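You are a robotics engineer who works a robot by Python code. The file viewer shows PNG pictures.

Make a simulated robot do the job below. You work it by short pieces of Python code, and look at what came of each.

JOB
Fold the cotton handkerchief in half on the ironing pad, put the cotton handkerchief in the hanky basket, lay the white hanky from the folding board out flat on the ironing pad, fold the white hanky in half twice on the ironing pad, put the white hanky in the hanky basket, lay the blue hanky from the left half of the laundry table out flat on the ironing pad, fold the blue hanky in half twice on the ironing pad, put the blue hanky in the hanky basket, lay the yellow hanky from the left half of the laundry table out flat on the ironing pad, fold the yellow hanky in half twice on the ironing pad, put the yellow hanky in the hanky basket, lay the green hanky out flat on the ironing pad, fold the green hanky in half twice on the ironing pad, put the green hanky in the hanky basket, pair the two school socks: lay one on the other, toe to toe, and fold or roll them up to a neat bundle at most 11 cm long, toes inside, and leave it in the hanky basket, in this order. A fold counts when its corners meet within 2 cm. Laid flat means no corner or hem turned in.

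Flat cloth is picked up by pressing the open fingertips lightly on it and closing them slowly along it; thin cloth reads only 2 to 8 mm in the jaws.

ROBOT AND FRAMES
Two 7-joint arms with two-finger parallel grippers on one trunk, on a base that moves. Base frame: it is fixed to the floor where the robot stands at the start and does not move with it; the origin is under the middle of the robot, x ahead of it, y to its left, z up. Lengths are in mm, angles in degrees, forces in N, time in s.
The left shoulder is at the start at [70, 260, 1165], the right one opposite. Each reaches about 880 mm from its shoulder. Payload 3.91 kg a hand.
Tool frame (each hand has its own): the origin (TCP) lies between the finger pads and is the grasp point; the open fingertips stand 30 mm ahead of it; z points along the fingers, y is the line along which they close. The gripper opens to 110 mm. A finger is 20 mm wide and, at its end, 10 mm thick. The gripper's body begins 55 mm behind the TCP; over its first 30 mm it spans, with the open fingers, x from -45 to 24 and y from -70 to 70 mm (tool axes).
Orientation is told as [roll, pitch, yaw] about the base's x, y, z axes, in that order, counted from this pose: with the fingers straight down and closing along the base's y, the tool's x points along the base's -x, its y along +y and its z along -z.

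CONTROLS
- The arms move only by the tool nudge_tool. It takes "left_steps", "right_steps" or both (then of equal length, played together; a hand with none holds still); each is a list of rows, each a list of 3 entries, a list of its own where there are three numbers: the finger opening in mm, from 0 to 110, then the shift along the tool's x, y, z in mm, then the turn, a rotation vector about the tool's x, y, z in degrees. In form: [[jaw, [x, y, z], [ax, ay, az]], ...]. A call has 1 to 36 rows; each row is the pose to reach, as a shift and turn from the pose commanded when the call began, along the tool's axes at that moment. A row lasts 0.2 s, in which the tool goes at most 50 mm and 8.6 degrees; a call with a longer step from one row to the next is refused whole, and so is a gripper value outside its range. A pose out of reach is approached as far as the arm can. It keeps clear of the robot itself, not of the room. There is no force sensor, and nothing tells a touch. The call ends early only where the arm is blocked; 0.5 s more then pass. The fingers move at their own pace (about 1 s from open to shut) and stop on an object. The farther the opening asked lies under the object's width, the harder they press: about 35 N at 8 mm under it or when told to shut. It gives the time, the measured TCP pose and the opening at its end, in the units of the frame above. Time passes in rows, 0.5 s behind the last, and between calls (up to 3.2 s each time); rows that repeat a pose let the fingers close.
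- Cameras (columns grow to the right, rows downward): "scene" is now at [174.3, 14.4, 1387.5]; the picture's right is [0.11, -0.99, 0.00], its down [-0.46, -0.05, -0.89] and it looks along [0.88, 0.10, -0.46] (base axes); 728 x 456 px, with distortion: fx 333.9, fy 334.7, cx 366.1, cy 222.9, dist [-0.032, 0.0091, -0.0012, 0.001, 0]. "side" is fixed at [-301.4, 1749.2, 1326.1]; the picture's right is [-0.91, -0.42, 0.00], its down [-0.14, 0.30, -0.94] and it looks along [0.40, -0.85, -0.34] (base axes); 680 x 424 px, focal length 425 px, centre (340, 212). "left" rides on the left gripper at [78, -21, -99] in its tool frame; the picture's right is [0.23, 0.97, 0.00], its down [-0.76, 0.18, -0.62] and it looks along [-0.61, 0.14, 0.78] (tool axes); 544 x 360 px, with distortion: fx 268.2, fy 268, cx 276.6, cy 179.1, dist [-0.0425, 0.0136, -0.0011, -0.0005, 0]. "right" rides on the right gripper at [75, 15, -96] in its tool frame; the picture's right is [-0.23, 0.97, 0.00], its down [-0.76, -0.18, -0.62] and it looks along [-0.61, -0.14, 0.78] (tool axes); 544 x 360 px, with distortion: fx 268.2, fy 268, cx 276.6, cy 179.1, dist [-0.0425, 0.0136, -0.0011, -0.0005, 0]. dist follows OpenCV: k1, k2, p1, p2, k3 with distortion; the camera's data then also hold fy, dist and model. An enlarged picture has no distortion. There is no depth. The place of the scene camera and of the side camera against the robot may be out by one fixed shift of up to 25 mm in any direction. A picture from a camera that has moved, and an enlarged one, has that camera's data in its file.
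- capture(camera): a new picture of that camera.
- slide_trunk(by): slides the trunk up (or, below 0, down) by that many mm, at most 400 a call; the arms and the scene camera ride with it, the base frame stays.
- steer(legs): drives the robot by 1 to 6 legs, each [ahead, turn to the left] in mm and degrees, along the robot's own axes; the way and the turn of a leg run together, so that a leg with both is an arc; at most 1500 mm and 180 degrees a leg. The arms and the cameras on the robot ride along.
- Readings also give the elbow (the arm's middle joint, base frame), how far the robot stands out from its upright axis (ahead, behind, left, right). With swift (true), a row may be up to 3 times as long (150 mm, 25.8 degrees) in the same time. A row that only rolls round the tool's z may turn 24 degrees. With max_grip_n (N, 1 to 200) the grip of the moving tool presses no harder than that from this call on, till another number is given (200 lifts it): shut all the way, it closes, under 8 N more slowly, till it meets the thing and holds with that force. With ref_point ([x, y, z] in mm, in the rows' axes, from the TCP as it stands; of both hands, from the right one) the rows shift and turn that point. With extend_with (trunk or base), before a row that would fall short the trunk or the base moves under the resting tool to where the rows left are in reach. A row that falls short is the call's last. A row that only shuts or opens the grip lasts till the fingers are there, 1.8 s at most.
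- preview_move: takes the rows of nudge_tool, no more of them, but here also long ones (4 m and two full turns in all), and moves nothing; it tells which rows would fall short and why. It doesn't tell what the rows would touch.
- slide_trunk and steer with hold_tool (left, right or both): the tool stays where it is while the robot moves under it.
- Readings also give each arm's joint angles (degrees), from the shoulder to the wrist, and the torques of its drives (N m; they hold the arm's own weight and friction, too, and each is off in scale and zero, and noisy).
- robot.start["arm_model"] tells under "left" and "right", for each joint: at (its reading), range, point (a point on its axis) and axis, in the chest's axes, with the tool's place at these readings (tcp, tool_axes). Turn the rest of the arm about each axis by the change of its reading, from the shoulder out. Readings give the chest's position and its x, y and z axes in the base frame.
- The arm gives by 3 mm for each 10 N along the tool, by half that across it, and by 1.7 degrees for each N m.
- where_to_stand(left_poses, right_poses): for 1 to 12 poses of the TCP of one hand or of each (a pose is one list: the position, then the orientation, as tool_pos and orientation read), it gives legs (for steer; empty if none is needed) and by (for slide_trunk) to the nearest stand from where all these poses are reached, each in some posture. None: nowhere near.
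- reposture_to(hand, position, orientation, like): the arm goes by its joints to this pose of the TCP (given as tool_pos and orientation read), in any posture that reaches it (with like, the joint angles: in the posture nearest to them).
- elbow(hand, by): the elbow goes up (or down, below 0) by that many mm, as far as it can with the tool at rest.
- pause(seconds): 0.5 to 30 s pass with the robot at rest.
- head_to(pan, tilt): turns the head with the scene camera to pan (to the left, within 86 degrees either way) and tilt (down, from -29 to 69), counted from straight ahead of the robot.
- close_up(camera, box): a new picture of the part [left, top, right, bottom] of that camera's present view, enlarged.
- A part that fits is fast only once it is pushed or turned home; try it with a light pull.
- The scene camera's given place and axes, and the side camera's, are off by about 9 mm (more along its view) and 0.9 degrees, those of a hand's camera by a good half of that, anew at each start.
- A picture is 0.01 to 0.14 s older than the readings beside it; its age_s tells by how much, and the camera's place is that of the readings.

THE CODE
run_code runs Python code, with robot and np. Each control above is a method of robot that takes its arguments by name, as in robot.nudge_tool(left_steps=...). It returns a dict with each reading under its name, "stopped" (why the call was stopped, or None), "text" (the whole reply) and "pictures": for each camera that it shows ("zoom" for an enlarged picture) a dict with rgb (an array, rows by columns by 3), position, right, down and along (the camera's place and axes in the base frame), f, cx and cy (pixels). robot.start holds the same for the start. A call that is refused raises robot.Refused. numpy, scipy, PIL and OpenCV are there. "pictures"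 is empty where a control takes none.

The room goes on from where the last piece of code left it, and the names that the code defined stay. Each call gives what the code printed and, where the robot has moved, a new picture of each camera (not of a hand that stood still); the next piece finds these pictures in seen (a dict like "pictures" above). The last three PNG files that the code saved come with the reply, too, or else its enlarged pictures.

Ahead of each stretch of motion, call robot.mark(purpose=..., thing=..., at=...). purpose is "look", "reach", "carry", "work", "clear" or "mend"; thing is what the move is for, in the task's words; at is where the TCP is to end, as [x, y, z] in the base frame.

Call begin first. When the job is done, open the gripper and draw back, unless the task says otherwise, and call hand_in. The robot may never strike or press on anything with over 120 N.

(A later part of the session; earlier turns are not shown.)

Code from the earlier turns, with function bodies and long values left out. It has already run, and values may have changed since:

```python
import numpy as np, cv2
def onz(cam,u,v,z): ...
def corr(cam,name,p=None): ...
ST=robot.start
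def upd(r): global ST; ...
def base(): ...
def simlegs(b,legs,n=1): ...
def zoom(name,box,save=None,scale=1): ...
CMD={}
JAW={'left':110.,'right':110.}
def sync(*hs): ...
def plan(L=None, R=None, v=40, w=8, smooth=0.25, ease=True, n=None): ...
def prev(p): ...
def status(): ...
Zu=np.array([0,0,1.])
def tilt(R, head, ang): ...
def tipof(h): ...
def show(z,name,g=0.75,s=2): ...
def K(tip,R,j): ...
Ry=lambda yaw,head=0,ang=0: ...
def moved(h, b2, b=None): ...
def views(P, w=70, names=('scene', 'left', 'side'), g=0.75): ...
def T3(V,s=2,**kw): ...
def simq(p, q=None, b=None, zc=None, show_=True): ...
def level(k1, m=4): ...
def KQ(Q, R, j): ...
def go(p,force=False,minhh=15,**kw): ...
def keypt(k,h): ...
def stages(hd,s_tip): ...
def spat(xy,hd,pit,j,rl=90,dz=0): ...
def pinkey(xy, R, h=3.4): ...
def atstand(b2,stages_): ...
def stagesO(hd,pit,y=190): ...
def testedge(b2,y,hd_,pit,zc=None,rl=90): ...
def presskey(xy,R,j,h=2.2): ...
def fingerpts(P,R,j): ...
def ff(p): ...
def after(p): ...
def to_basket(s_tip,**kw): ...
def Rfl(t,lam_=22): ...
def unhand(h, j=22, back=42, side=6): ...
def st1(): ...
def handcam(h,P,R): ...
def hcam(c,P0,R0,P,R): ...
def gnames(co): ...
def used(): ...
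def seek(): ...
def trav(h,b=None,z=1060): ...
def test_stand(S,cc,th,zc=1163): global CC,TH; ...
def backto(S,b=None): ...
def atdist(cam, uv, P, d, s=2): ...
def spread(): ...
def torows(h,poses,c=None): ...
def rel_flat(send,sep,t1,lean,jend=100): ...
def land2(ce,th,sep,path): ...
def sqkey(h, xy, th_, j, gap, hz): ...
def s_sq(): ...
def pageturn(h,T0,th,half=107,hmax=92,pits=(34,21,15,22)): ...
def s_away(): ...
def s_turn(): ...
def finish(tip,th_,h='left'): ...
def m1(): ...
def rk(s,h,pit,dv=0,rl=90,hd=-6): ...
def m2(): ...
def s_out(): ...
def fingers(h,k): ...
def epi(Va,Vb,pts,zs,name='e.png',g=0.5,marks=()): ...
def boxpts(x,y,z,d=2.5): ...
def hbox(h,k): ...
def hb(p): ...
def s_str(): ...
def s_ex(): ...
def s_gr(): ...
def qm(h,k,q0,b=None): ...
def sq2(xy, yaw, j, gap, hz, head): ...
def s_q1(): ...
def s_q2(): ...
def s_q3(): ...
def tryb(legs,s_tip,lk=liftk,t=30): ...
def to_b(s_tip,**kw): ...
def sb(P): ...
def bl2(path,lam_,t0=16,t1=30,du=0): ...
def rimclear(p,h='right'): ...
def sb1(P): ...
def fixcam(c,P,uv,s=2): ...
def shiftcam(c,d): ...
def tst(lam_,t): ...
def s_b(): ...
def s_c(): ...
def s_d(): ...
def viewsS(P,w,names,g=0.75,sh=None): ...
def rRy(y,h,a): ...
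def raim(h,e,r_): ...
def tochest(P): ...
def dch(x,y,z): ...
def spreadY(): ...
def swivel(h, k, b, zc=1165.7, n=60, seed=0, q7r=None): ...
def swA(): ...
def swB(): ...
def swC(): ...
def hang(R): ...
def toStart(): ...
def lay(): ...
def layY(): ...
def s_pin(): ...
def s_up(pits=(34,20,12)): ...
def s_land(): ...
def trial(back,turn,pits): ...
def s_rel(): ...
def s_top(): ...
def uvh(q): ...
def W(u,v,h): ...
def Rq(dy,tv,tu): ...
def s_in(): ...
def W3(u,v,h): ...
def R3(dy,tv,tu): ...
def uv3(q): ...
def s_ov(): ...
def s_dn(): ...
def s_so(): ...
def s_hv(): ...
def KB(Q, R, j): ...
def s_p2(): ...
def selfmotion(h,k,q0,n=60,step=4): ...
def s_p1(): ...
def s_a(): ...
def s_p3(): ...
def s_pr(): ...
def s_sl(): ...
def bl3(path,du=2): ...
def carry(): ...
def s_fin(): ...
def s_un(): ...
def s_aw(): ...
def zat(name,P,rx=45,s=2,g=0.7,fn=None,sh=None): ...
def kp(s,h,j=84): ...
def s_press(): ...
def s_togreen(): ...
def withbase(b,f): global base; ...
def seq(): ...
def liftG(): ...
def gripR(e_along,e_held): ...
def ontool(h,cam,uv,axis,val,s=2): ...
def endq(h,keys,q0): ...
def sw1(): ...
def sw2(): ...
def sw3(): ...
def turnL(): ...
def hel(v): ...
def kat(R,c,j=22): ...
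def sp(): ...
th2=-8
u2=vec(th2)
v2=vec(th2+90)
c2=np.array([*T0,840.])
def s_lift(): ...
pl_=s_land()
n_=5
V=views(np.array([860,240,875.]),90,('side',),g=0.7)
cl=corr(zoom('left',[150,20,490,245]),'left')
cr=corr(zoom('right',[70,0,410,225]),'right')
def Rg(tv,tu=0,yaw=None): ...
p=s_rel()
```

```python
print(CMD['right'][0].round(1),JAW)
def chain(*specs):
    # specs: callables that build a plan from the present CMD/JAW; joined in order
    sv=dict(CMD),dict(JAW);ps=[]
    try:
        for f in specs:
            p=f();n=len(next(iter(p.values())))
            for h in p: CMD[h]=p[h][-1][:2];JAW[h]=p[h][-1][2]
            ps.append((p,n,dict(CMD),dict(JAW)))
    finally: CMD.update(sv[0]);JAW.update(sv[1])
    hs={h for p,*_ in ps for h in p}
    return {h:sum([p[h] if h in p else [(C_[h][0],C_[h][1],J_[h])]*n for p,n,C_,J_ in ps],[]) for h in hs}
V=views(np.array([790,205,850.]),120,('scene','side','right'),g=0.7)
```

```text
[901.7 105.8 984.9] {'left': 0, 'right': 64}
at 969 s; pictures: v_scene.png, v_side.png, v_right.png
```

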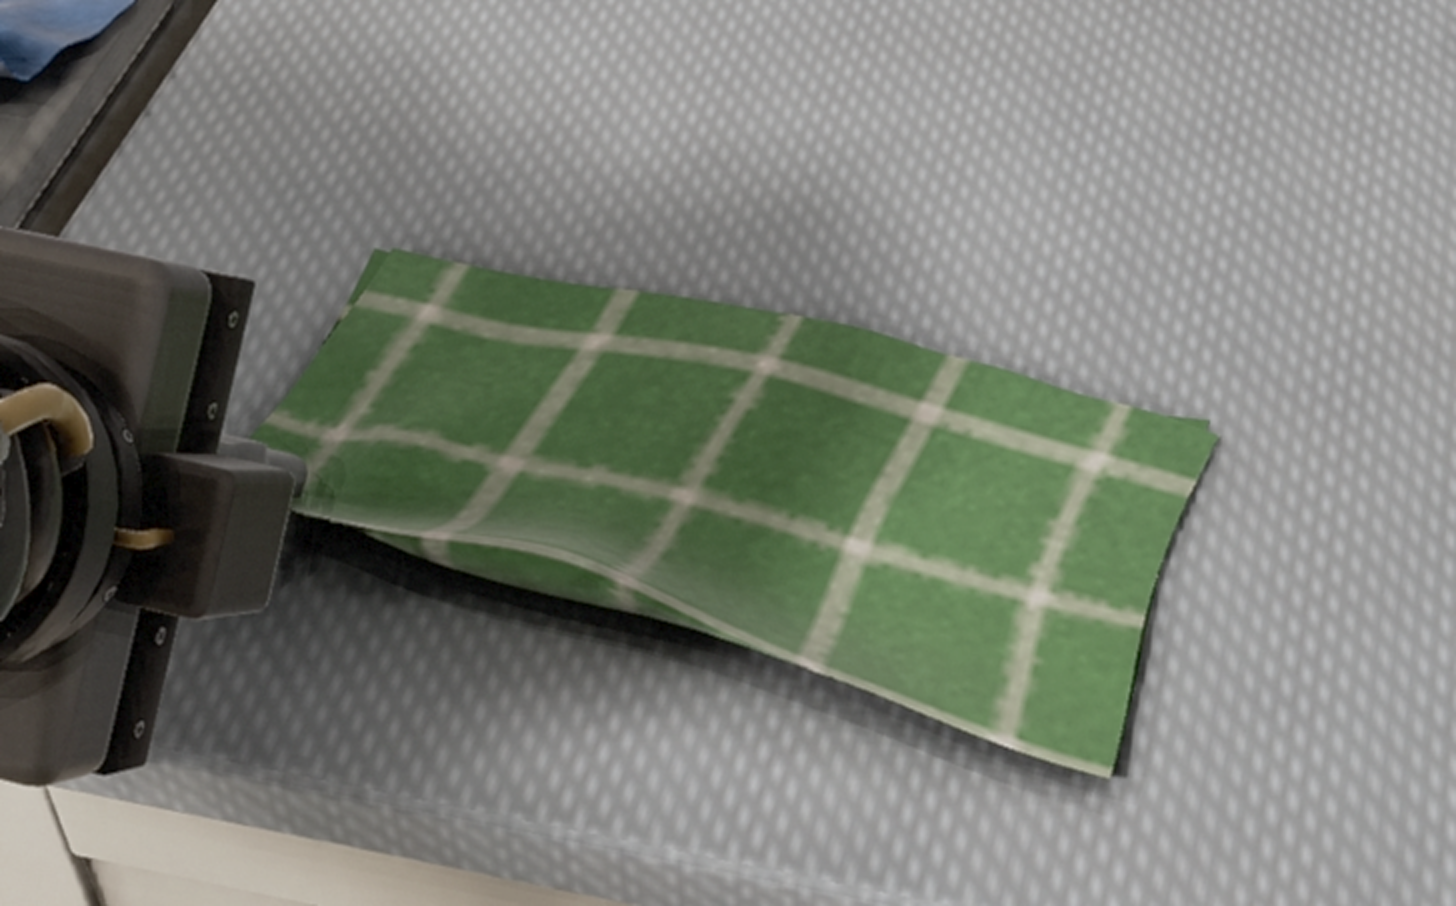

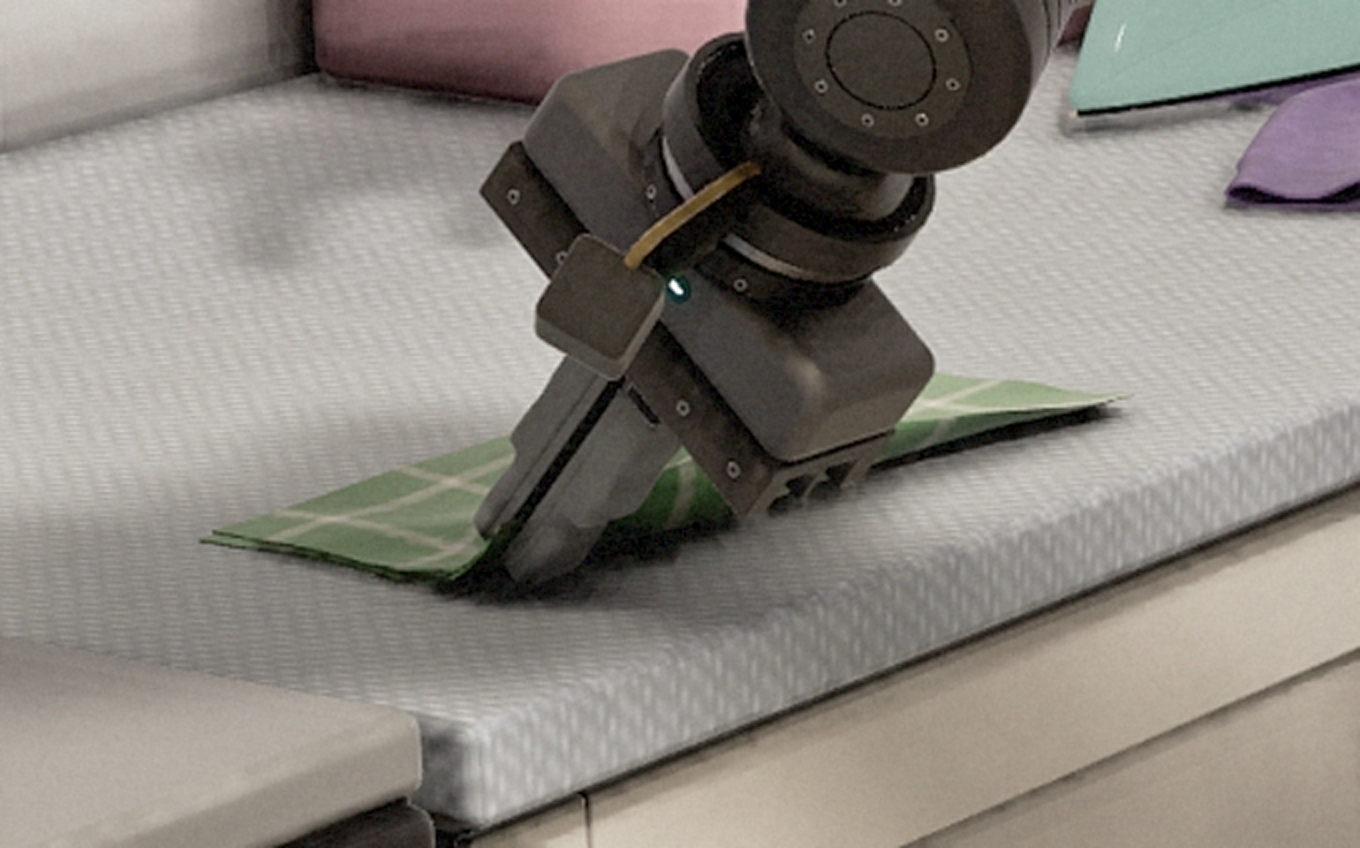

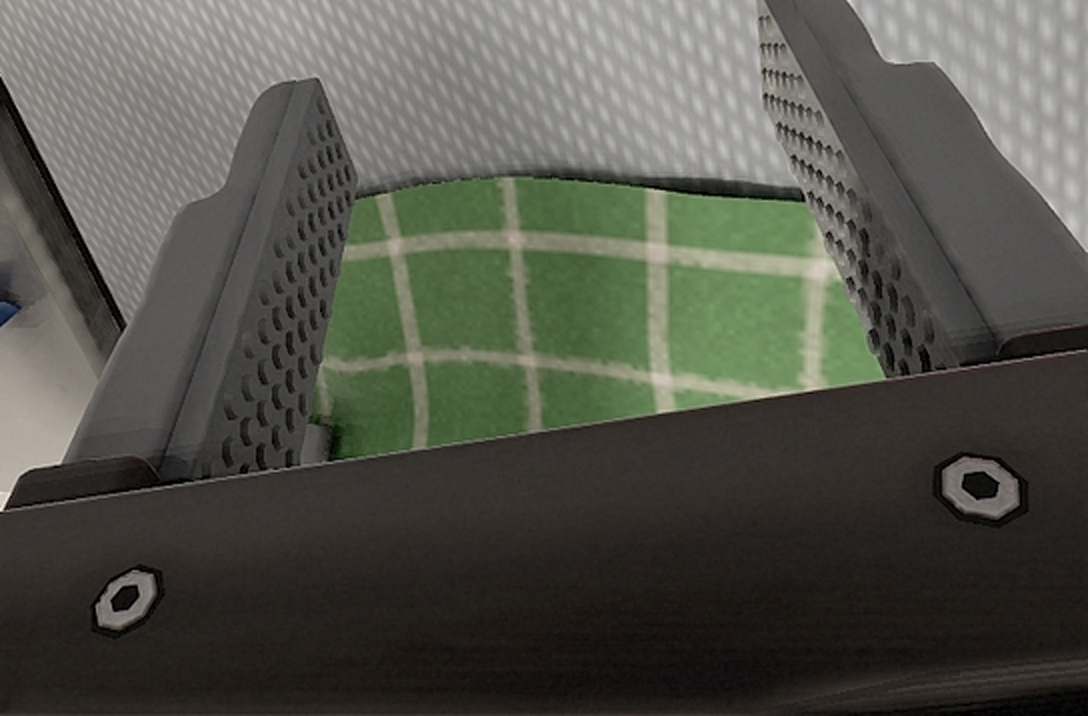

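```python
def uvh(q): return np.array([(q-c2)@u2,(q-c2)@v2,q[2]-840]).round(0)
print('far L top',uvh(T3(V,scene=(392,249),side=(212,532))[0]),'low',uvh(T3(V,scene=(374,250),side=(200,541))[0]),'far R',uvh(onz(V['scene'],1218/2,437/2,844)),uvh(onz(V['scene'],1210/2,421/2,841)),'crease R',uvh(T3(V,scene=(1112,777),side=(1130,396))[0]))
tl0=tipof('left').copy()
robot.mark(purpose='work',thing='green hanky: make room for the second fold',at=[float(x) for x in CMD['left'][0].round(0)])
r=upd(robot.steer(legs=[[-80,0]],hold_tool='left'));sync();print(r['stopped'],base(),(tipof('left')-tl0).round(1));status()
p=s_top();simq(p);print(hb(p));_=prev(p)
```

```text
far L top [105. 117.   1.] low [104. 122.  -0.] far R [  95. -129.    4.] [ 103. -126.    1.] crease R [ -18. -123.    5.]
None [132.4         71.9          6.69577863] [-0.3 -0.8  0.6]
left [738.7 326.9 872.9] [42.1, 0.0, -97.8] gap 2.2 err [0. 0. 0.] 0.0 q [95, 32, -117, 105, -39, -36, 47] tq [24.03, -0.58, 8.48, 0.64] elb [482.0, 555.0, 1180.0]
right [821.6  96.4 985. ] [-22.5, 11.3, 167.5] gap 64.2 err [0. 0. 0.] 0.0 q [112, 8, -127, 73, -39, 20, 3] tq [25.25, 0.76, 5.75, -4.96] elb [589.0, -162.0, 1290.0]
t 971.4 chest [132.4, 71.9, 1162.9]
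   left margin [69, 37, 0, 27, 0, 41, 48] err 0.5
   right margin [56, 23, 19, 62, 41, 86, 169] err 0.1
nearest at end [745. 208. 946.] [822. 181. 987.]
[151, 148, 146, 145, 144, 139, 132, 125, 122, 115, 105, 98, 93, 92]
14 rows; every row is in reach
at 972 s; pictures: scene, right, side
```

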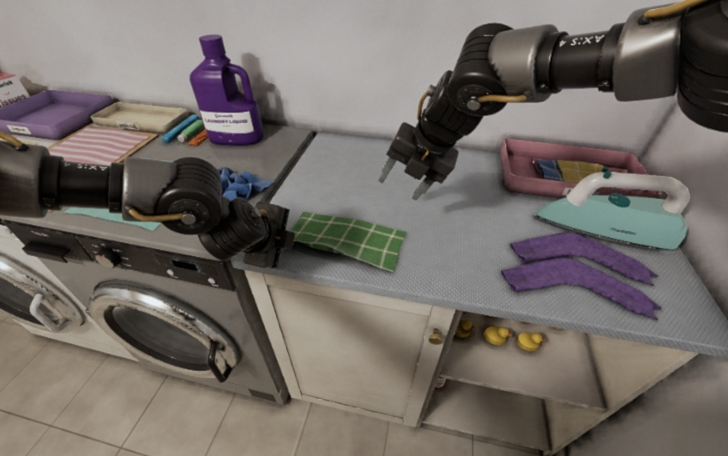

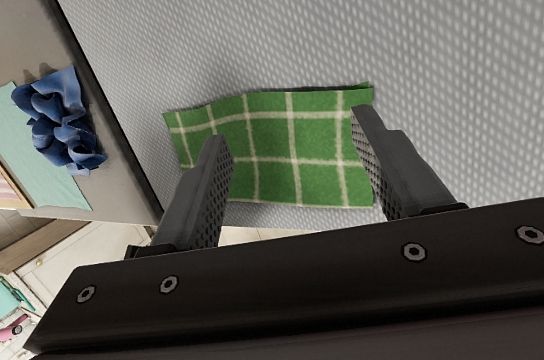

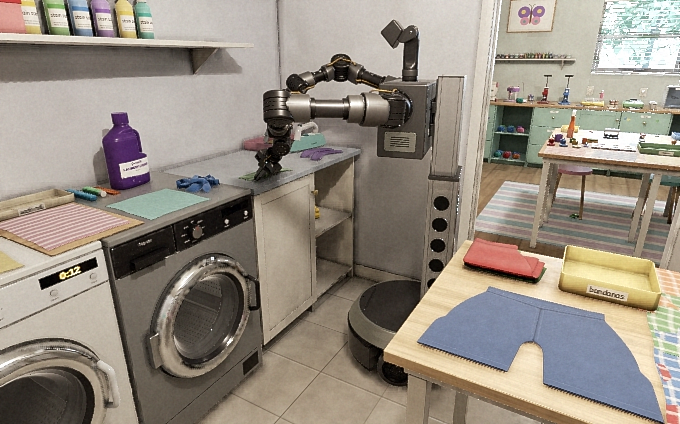

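```python
robot.mark(purpose='work',thing='green hanky: second fold',at=[float(x) for x in p['left'][-1][0].round(0)])
go(p)
V=views(c2+u2*60+Zu*65,85,('scene','side','right'),g=0.7)
```

```text
left {'wall': 686, 'back': 511, 'shelf': 485, 'top': 37, 'err': 0} end q [  89.   14. -147.  114.   84.  -74. -124.] elbow [ 532.  453. 1133.]
right {'wall': 276, 'back': 340, 'shelf': 261, 'top': 157, 'err': 0} end q [ 114.   -0. -128.   64.  -43.   29.    3.] elbow [ 581. -111. 1297.]
14 rows; every row is in reach
left [715.  223.4 942.1] [1.2, 77.9, 173.2] gap 2.2 err [ 0.1  0.3 -0.1] 0.3 q [86, 17, -140, 114, 81, -72, -128] tq [22.57, -0.15, 6.59, 1.41] elb [524.0, 471.0, 1113.0]
right [ 819.2  128.7 1003. ] [-18.3, 9.3, 169.0] gap 70.2 err [ 0.3  0.1 -0.1] 0.2 q [114, 0, -128, 64, -43, 29, 3] tq [25.23, 2.32, 5.03, -4.86] elb [581.0, -111.0, 1297.0]
t 974.9 chest [132.7, 71.7, 1163.3]
at 976 s; pictures: scene, right, left, side, v_scene.png, v_side.png, v_right.png
```

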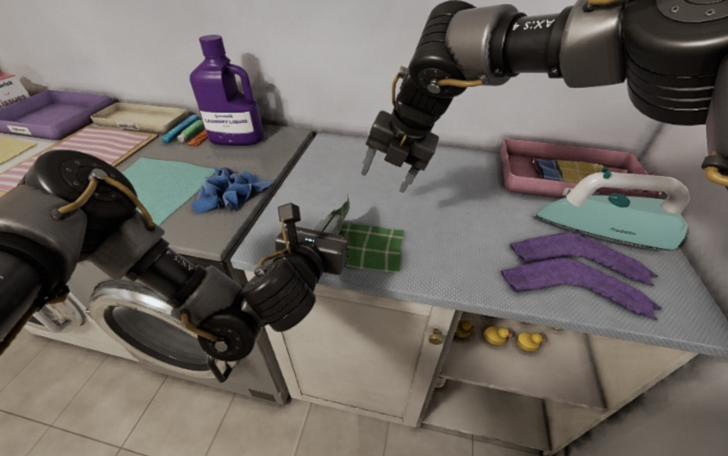

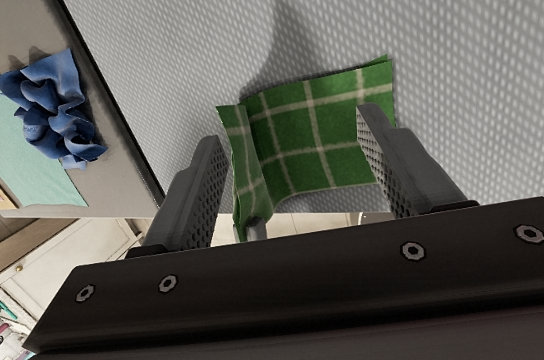

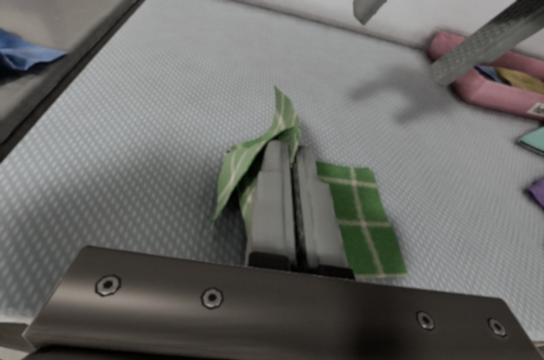

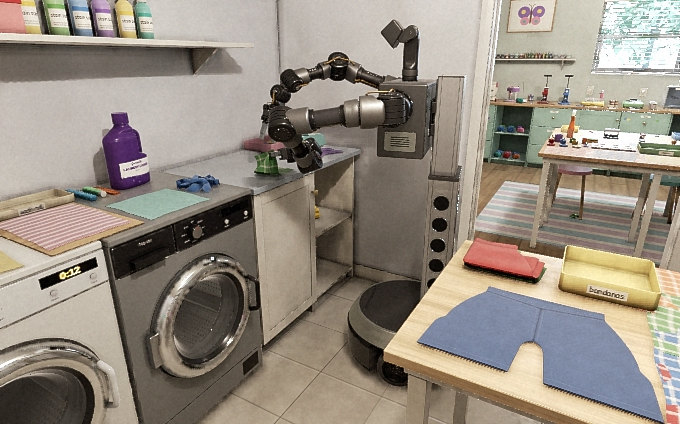

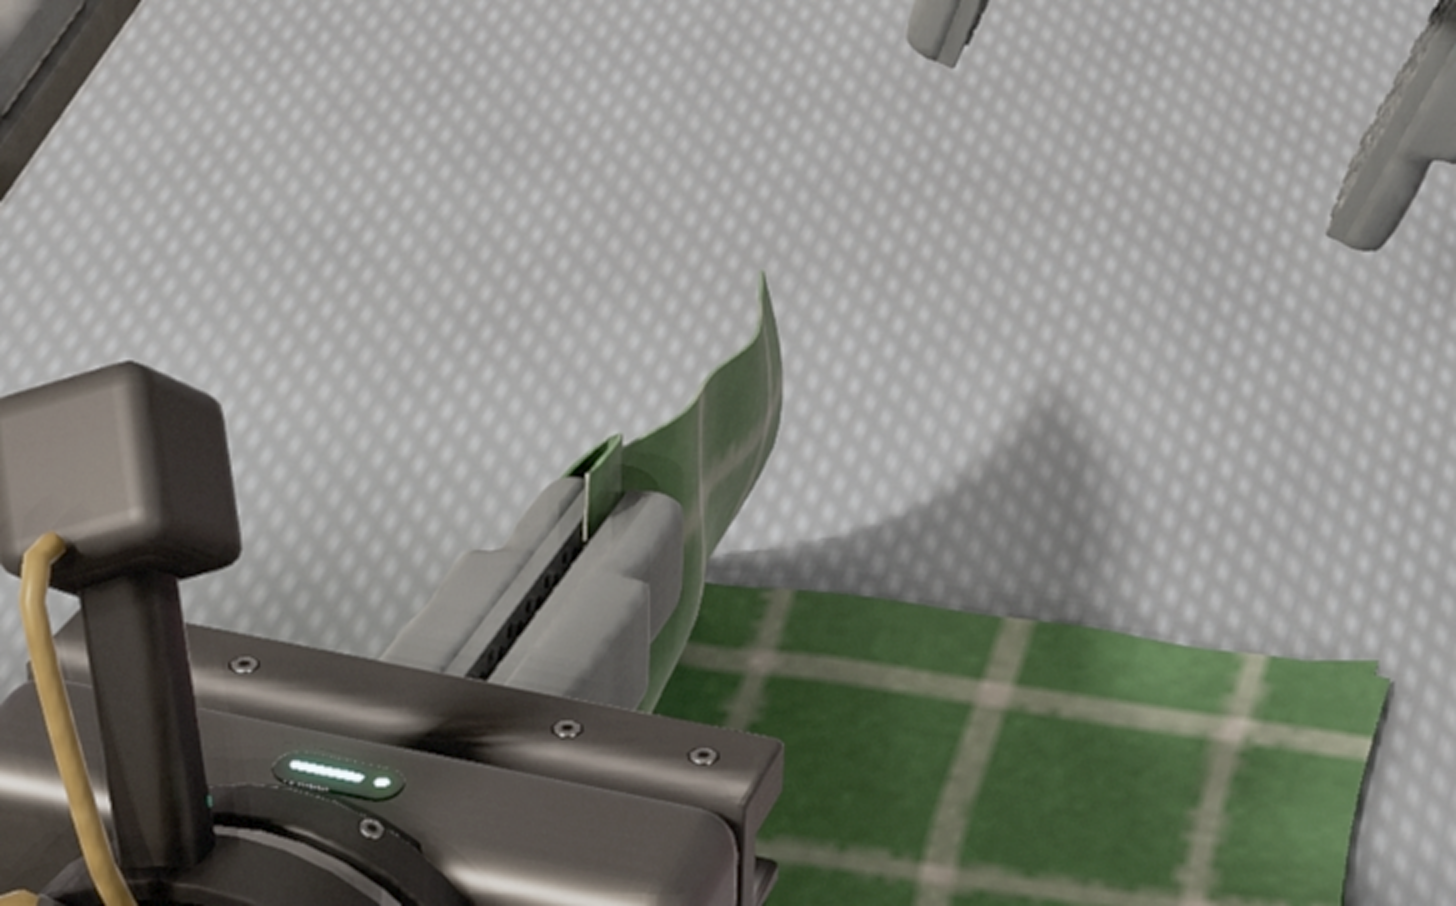

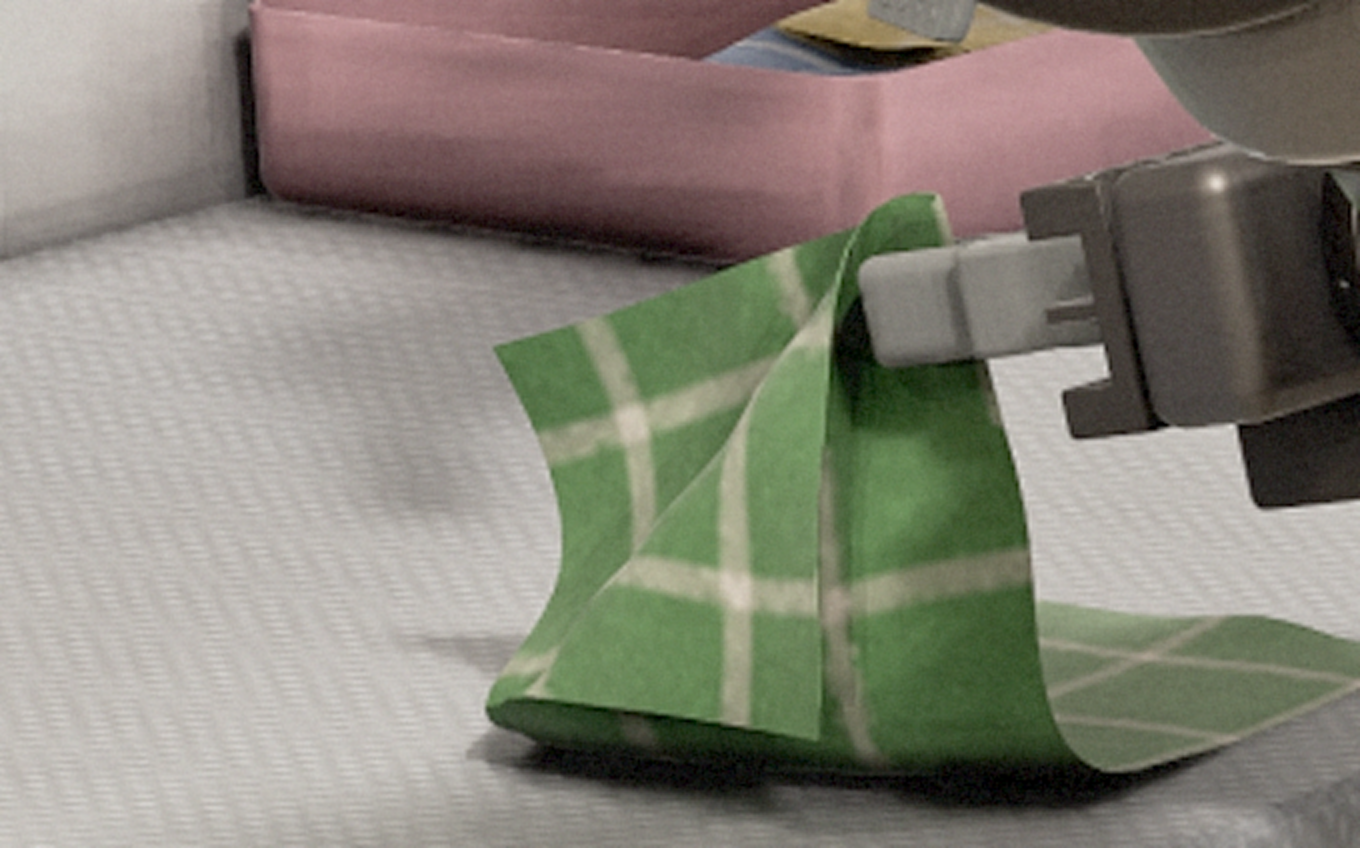

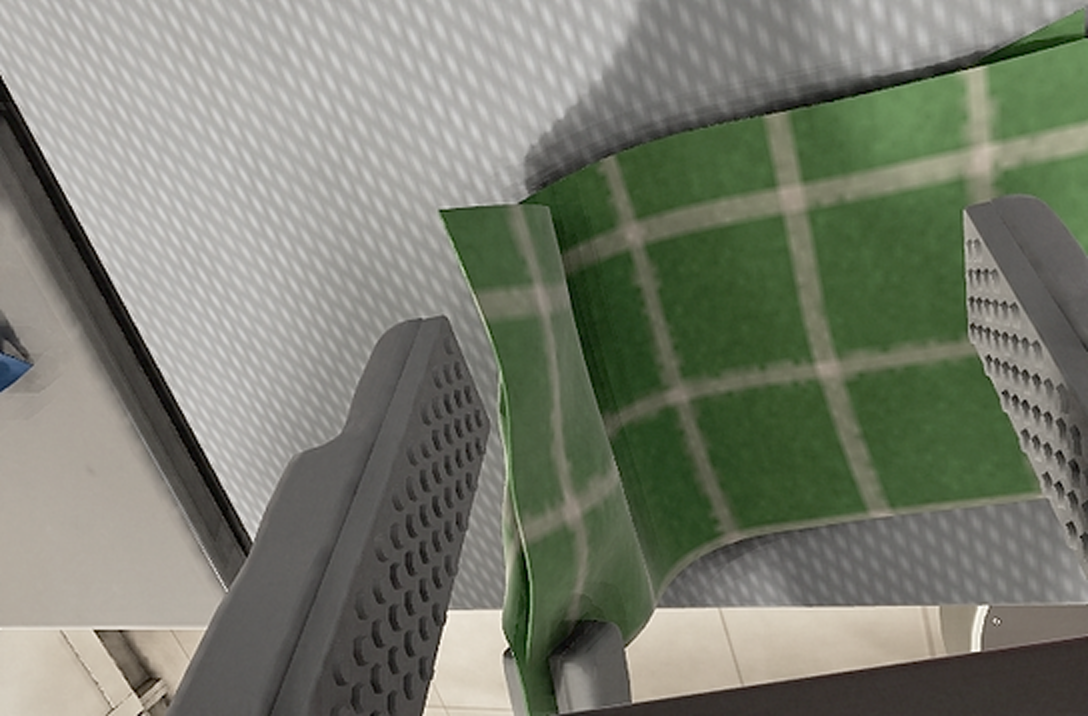

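```python
cl=corr(zoom('left',[150,70,390,229]),'left');show(cl,'l.png',0.6,2);V['left']=cl
epi(V['side'],cl,[(819,738),(820,612),(830,340),(736,722),(736,595),(625,572),(735,440),(495,347),(487,710)],np.arange(1700,2000,2),g=0.6)
for nm,kw in [('inner corner',dict(scene=(763,272),side=(495,347),right=(440,210))),('inner hem s1',dict(side=(592,318),right=(480,300))),('inner hem s2',dict(side=(780,253),right=(523,530),scene=(700,397))),('far R',dict(scene=(1388,680),right=(1086,38)))]:
    q,e=T3(V,**kw);print(nm,q,e,uvh(q))
```

```text
inner corner [846.  212.7 916.8] [0.8, 1.1, 0.5] [102.   8.  77.]
inner hem s1 [826.5 208.  923.9] [0.3, 0.3] [83.  1. 84.]
inner hem s2 [778.5 211.3 940.6] [1.3, 0.2, 1.2] [ 35.  -3. 101.]
far R [827.4  85.4 841.8] [1.6, 1.6] [ 101. -121.    2.]
at 976 s; pictures: l.png, e.png
```

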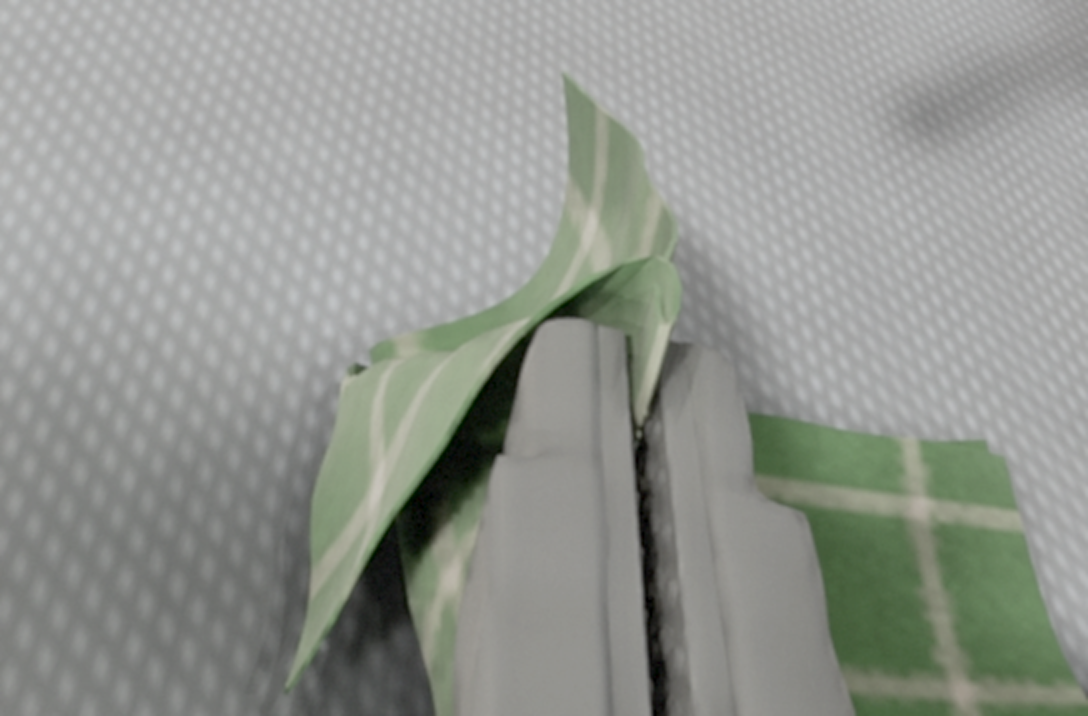

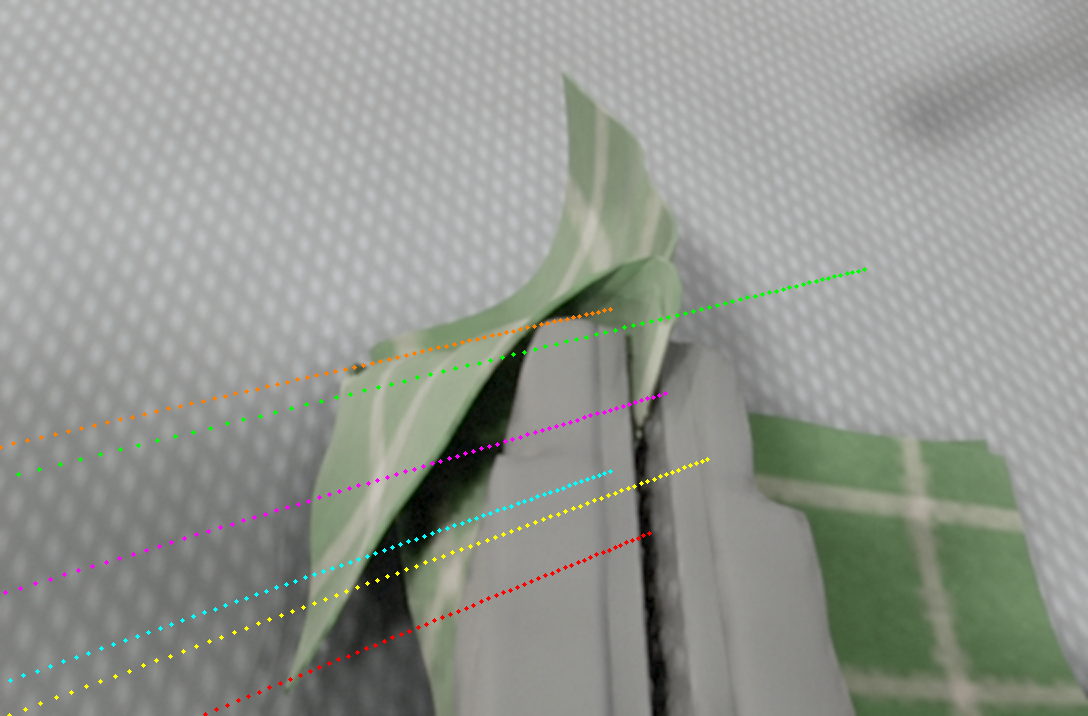

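```python
FP={}
for nm,kw in [('corner',dict(side=(819,738),left=(288,692))),('hem s1',dict(side=(820,612),left=(362,575))),('hem s2',dict(side=(830,335),left=(510,342))),('hem top',dict(side=(862,222),left=(655,257))),('far hem s1',dict(side=(736,722),left=(313,580))),('cross',dict(side=(736,595),left=(375,505))),('ridge s',dict(side=(625,572),left=(392,365))),('ridge s2',dict(side=(738,432),left=(445,362))),('far hem s2',dict(side=(530,695),left=(348,378))),('bend',dict(side=(487,710),left=(372,355)))]:
    q,e=T3(V,**kw);FP[nm]=q;print(nm,uvh(q),e)
print(ST['left_joint angles'])
```

```text
corner [-2. 35. 18.] [0.9, 0.9]
hem s1 [ 6. 25. 40.] [0.8, 0.8]
hem s2 [11. 12. 91.] [0.6, 0.6]
hem top [ 13.  -2. 110.] [0.6, 0.6]
far hem s1 [20. 35. 18.] [0.4, 0.4]
cross [23. 27. 40.] [1.9, 1.9]
ridge s [52. 28. 42.] [0.6, 0.6]
ridge s2 [28. 20. 71.] [1.0, 1.0]
far hem s2 [71. 37. 17.] [0.7, 0.7]
bend [86. 34. 11.] [1.3, 1.3]
[85.9, 16.8, -140.4, 114.5, 81.4, -72.0, -128.0]
at 976 s; pictures: none, as the robot has not moved
```

```python
for nm,kw in [('sheet cross',dict(side=(835,605),left=(452,578))),]:
    q,e=T3(V,**kw);print(nm,uvh(q),e)
print('crease stripe',uvh(T3(V,side=(1030,562),right=(652,597))[0]),T3(V,side=(1030,562),right=(652,597))[1])
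print('inner cross',uvh(T3(V,right=(572,512),scene=(705,490))[0]),uvh(T3(V,right=(545,295),scene=(770,398),side=(632,420))[0]))
q0=ST['right_joint angles']
for dy,tv,tu in((0,-3,0),(0,2,0),(0,6,0),(20,-3,0),(20,2,0),(0,-3,6)):
    k=K(W(-9,0,48),Rq(dy,tv,tu),30)
    p=plan(R=[K(W(5,-5,140),Rq(dy,tv+4,tu),46),k],v=25)
    print((dy,tv,tu),qm('right',k,q0),hb({'right':[k]}));_=prev(p)
```

```text
sheet cross [12. 12. 37.] [0.9, 0.9]
crease stripe [-24.  -1.  48.] [1.2, 1.2]
inner cross [29. -5. 83.] [77. -2. 64.]
nearest at end [720. 206. 954.] [720. 206. 954.]
(0, -3, 0) ([103, -23, -131, 44, -65, 43, -3], [67, 0, 16, 42, 19, 72, 169], np.float64(28.6)) [1]
10 rows; right hand would fall short: row 5, 6, 7, 8, 9, 10 (row 5: the arm would meet the robot's body; short by 7.0 mm and 1.0 degrees; no clear posture reaches the last pose from here; it does with the base 100.0 mm ahead and 0.0 to the left and the trunk moved by -150.0; it does with the tool turned by [15.0, -2.0, 0.0] degrees about the base axes; with extend_with the robot looks for a place from which the rows are in reach)
nearest at end [725. 243. 951.] [725. 242. 951.]
(0, 2, 0) ([105, -23, -136, 47, -52, 44, 5], [65, 0, 11, 45, 32, 71, 167], np.float64(5.0)) [1]
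9 rows; right hand would fall short: row 8, 9 (row 8: joint 2 at its end (1 is at the shoulder); short by 8.0 mm and 0.0 degrees; the last pose is in reach with the trunk moved by 50.0 mm; with extend_with the robot looks for a place from which the rows are in reach)
nearest at end [729. 232. 929.] [729. 232. 929.]
(0, 6, 0) ([106, -20, -133, 50, -50, 41, 6], [64, 3, 14, 48, 34, 74, 166], np.float64(0.1)) [0]
9 rows; every row is in reach
nearest at end [741. 208. 929.] [741. 208. 929.]
(20, -3, 0) ([110, -23, -147, 55, -34, 48, 0], [60, 0, 0, 53, 50, 67, 172], np.float64(23.7)) [0]
10 rows; right hand would fall short: row 5, 6, 7, 8, 9, 10 (row 5: the arm would meet the robot's body; short by 5.0 mm and 1.0 degrees; no clear posture reaches the last pose from here; it does with the base 100.0 mm ahead and 0.0 to the left and the trunk moved by -150.0; it does with the tool turned by [15.0, 3.0, 0.0] degrees about the base axes; with extend_with the robot looks for a place from which the rows are in reach)
nearest at end [721. 231. 944.] [722. 231. 943.]
(20, 2, 0) ([105, -23, -136, 47, -52, 44, -15], [65, 0, 11, 45, 32, 71, 157], np.float64(5.0)) [0]
9 rows; right hand would fall short: row 8, 9 (row 8: joint 2 at its end (1 is at the shoulder); short by 8.0 mm and 0.0 degrees; the last pose is in reach with the trunk moved by 50.0 mm; with extend_with the robot looks for a place from which the rows are in reach)
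nearest at end [718. 241. 955.] [718. 241. 955.]
(0, -3, 6) ([101, -23, -120, 43, -71, 25, -7], [69, 0, 27, 41, 13, 90, 165], np.float64(14.2)) [0]
10 rows; right hand would fall short: row 6, 7, 8, 9, 10 (row 6: the arm would meet the robot's body; short by 19.0 mm and 2.0 degrees; no clear posture reaches the last pose from here; it does with the base 100.0 mm ahead and 0.0 to the left and the trunk moved by -150.0; it does with the tool turned by [15.0, -2.0, 2.0] degrees about the base axes; with extend_with the robot looks for a place from which the rows are in reach)
at 976 s; pictures: scene, side
```

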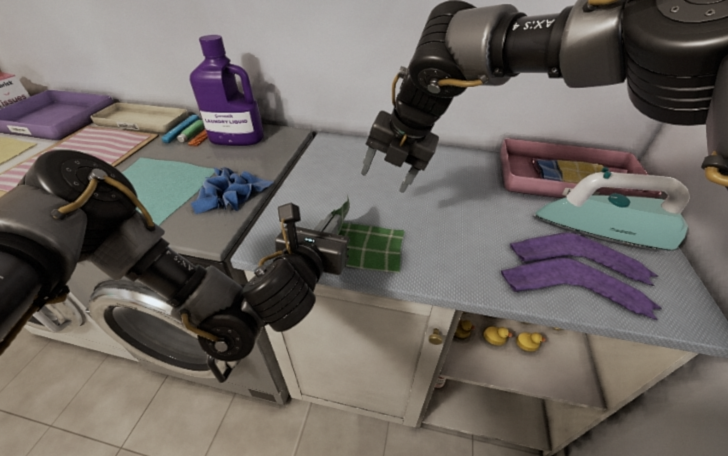

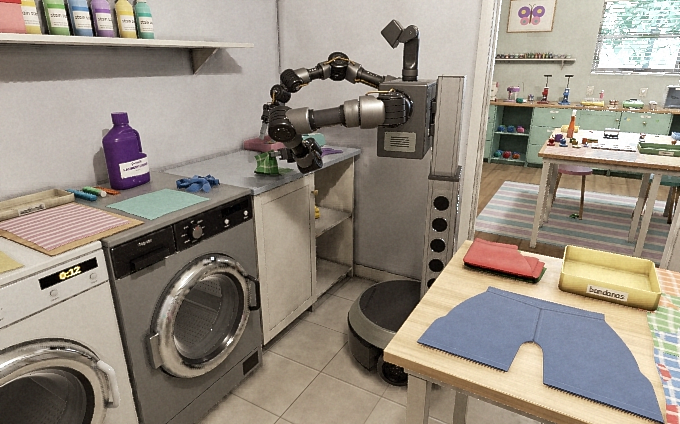

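```python
b0=base();qL=np.array(ST['left_joint angles'],float);qR=np.array(ST['right_joint angles'],float)
def trial(leg,tv=-4):
    sv=dict(CMD),dict(JAW);q={'left':qL.copy(),'right':qR.copy()}
    try:
        bs=simlegs(b0,[leg],6)
        for b in bs: q=simq({'left':[(*CMD['left'],0)]},q,b=b,show_=False)
        CMD['right']=moved('right',b);print('== base',b.round(0),'left q',q['left'].round(0),'right tip',uvh(CMD['right'][0]+30*CMD['right'][1][:,2]))
        def run(nm,p):
            nonlocal q
            print(' ',nm);q=simq(p,q,b=b)
            for h in p: CMD[h]=p[h][-1][:2];JAW[h]=p[h][-1][2]
        run('in',plan(R=[K(W(5,0,140),Rq(0,tv+2,0),50),K(W(-6,0,42),Rq(0,tv,0),46)],v=25))
        run('sweep',plan(R=[K(W(30,0,48),Rq(0,tv+2,5),24),K(W(88,0,55),Rq(-6,14,3),11)],v=15))
        run('ov',s_ov());run('dn',s_dn())
    finally: CMD.update(sv[0]);JAW.update(sv[1])
for leg in ([0,8],[0,12],[25,8],[25,12]): trial(leg)
```

```text
== base [133.  72.  15.] left q [  84.   15. -128.  109.   47.  -68. -106.] right tip [ 63.  23. 135.]
  in
   right margin [54, 5, 7, 49, 26, 63, 165] err 0.3
  sweep
   right margin [64, 6, 6, 47, 28, 70, 165] err 0.3
  ov
   left margin [85, 25, 21, 35, 39, 35, 32] err 0.1
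   right margin [65, 22, 16, 51, 40, 82, 165] err 0.5
  dn
   left margin [111, 17, 75, 47, 20, 35, 18] err 0.3
   right margin [70, 51, 22, 55, 65, 112, 161] err 0.2
== base [133.  72.  19.] left q [  83.   12. -122.  106.   36.  -65. -101.] right tip [ 44.  67. 135.]
  in
   right margin [53, 13, 10, 57, 25, 69, 162] err 0.3
  sweep
   right margin [62, 13, 9, 56, 27, 76, 163] err 0.2
  ov
   left margin [87, 20, 25, 38, 33, 42, 46] err 0.5
   right margin [64, 29, 17, 52, 40, 87, 163] err 0.5
  dn
   left margin [102, 13, 65, 52, 18, 43, 37] err 0.5
   right margin [69, 57, 20, 50, 66, 110, 161] err 0.3
== base [157.  76.  15.] left q [  85.   11. -136.  112.   68.  -71. -120.] right tip [ 87.  31. 135.]
  in
   right margin [53, 9, 12, 59, 25, 69, 161] err 0.5
  sweep
   right margin [62, 9, 11, 58, 27, 77, 161] err 0.2
  ov
   left margin [84, 26, 12, 31, 22, 30, 3] err 0.3
   right margin [64, 25, 18, 51, 40, 88, 161] err 0.5
  dn
   left margin [112, 17, 74, 41, 32, 27, 0] err 0.2
   right margin [69, 53, 20, 49, 66, 108, 162] err 0.3
== base [157.  77.  19.] left q [  84.   10. -129.  110.   51.  -69. -110.] right tip [ 67.  76. 135.]
  in
   right margin [52, 15, 14, 63, 24, 73, 158] err 0.5
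  sweep
   right margin [60, 16, 13, 65, 27, 81, 158] err 0.2
  ov
   left margin [86, 21, 20, 34, 39, 33, 22] err 0.1
   right margin [62, 32, 19, 46, 40, 92, 159] err 0.5
  dn
   left margin [115, 14, 74, 46, 30, 31, 5] err 0.3
   right margin [68, 59, 19, 44, 66, 106, 161] err 0.3
at 976 s; pictures: none, as the robot has not moved
```

```python
tl0=tipof('left').copy()
bs=simlegs(b0,[[0,9]],6)
print(hb({'right':[(*moved('right',b),70) for b in bs]}))
robot.mark(purpose='mend',thing='green hanky: lift the flopped corner',at=[float(x) for x in moved('right',bs[-1])[0].round(0)])
r=upd(robot.steer(legs=[[0,9]],hold_tool='left'));sync();print(r['stopped'],base(),(tipof('left')-tl0).round(1));status()
V=views(W(35,15,60),70,('side','right','left'),g=0.65)
```

```text
nearest at end [746. 220. 946.] [797. 212. 963.]
[84, 79, 74, 69, 60, 54]
None [132.5         71.7         15.68174998] [ 0.2 -0.2 -0.1]
left [715.1 222.8 942.1] [-0.1, 78.1, 172.0] gap 2.2 err [0. 0. 0.] 0.0 q [83, 15, -125, 108, 44, -67, -106] tq [22.25, -1.2, 8.78, 1.98] elb [464.0, 509.0, 1101.0]
right [ 801.6  234.7 1003.1] [-18.3, 9.6, 177.9] gap 70.2 err [0. 0. 0.] 0.0 q [113, 0, -127, 64, -44, 28, 3] tq [25.31, 1.51, 4.7, -5.74] elb [605.0, -40.0, 1296.0]
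t 978.4 chest [132.5, 71.7, 1163.3]
at 978 s; pictures: scene, right, side, v_side.png, v_right.png, v_left.png
```

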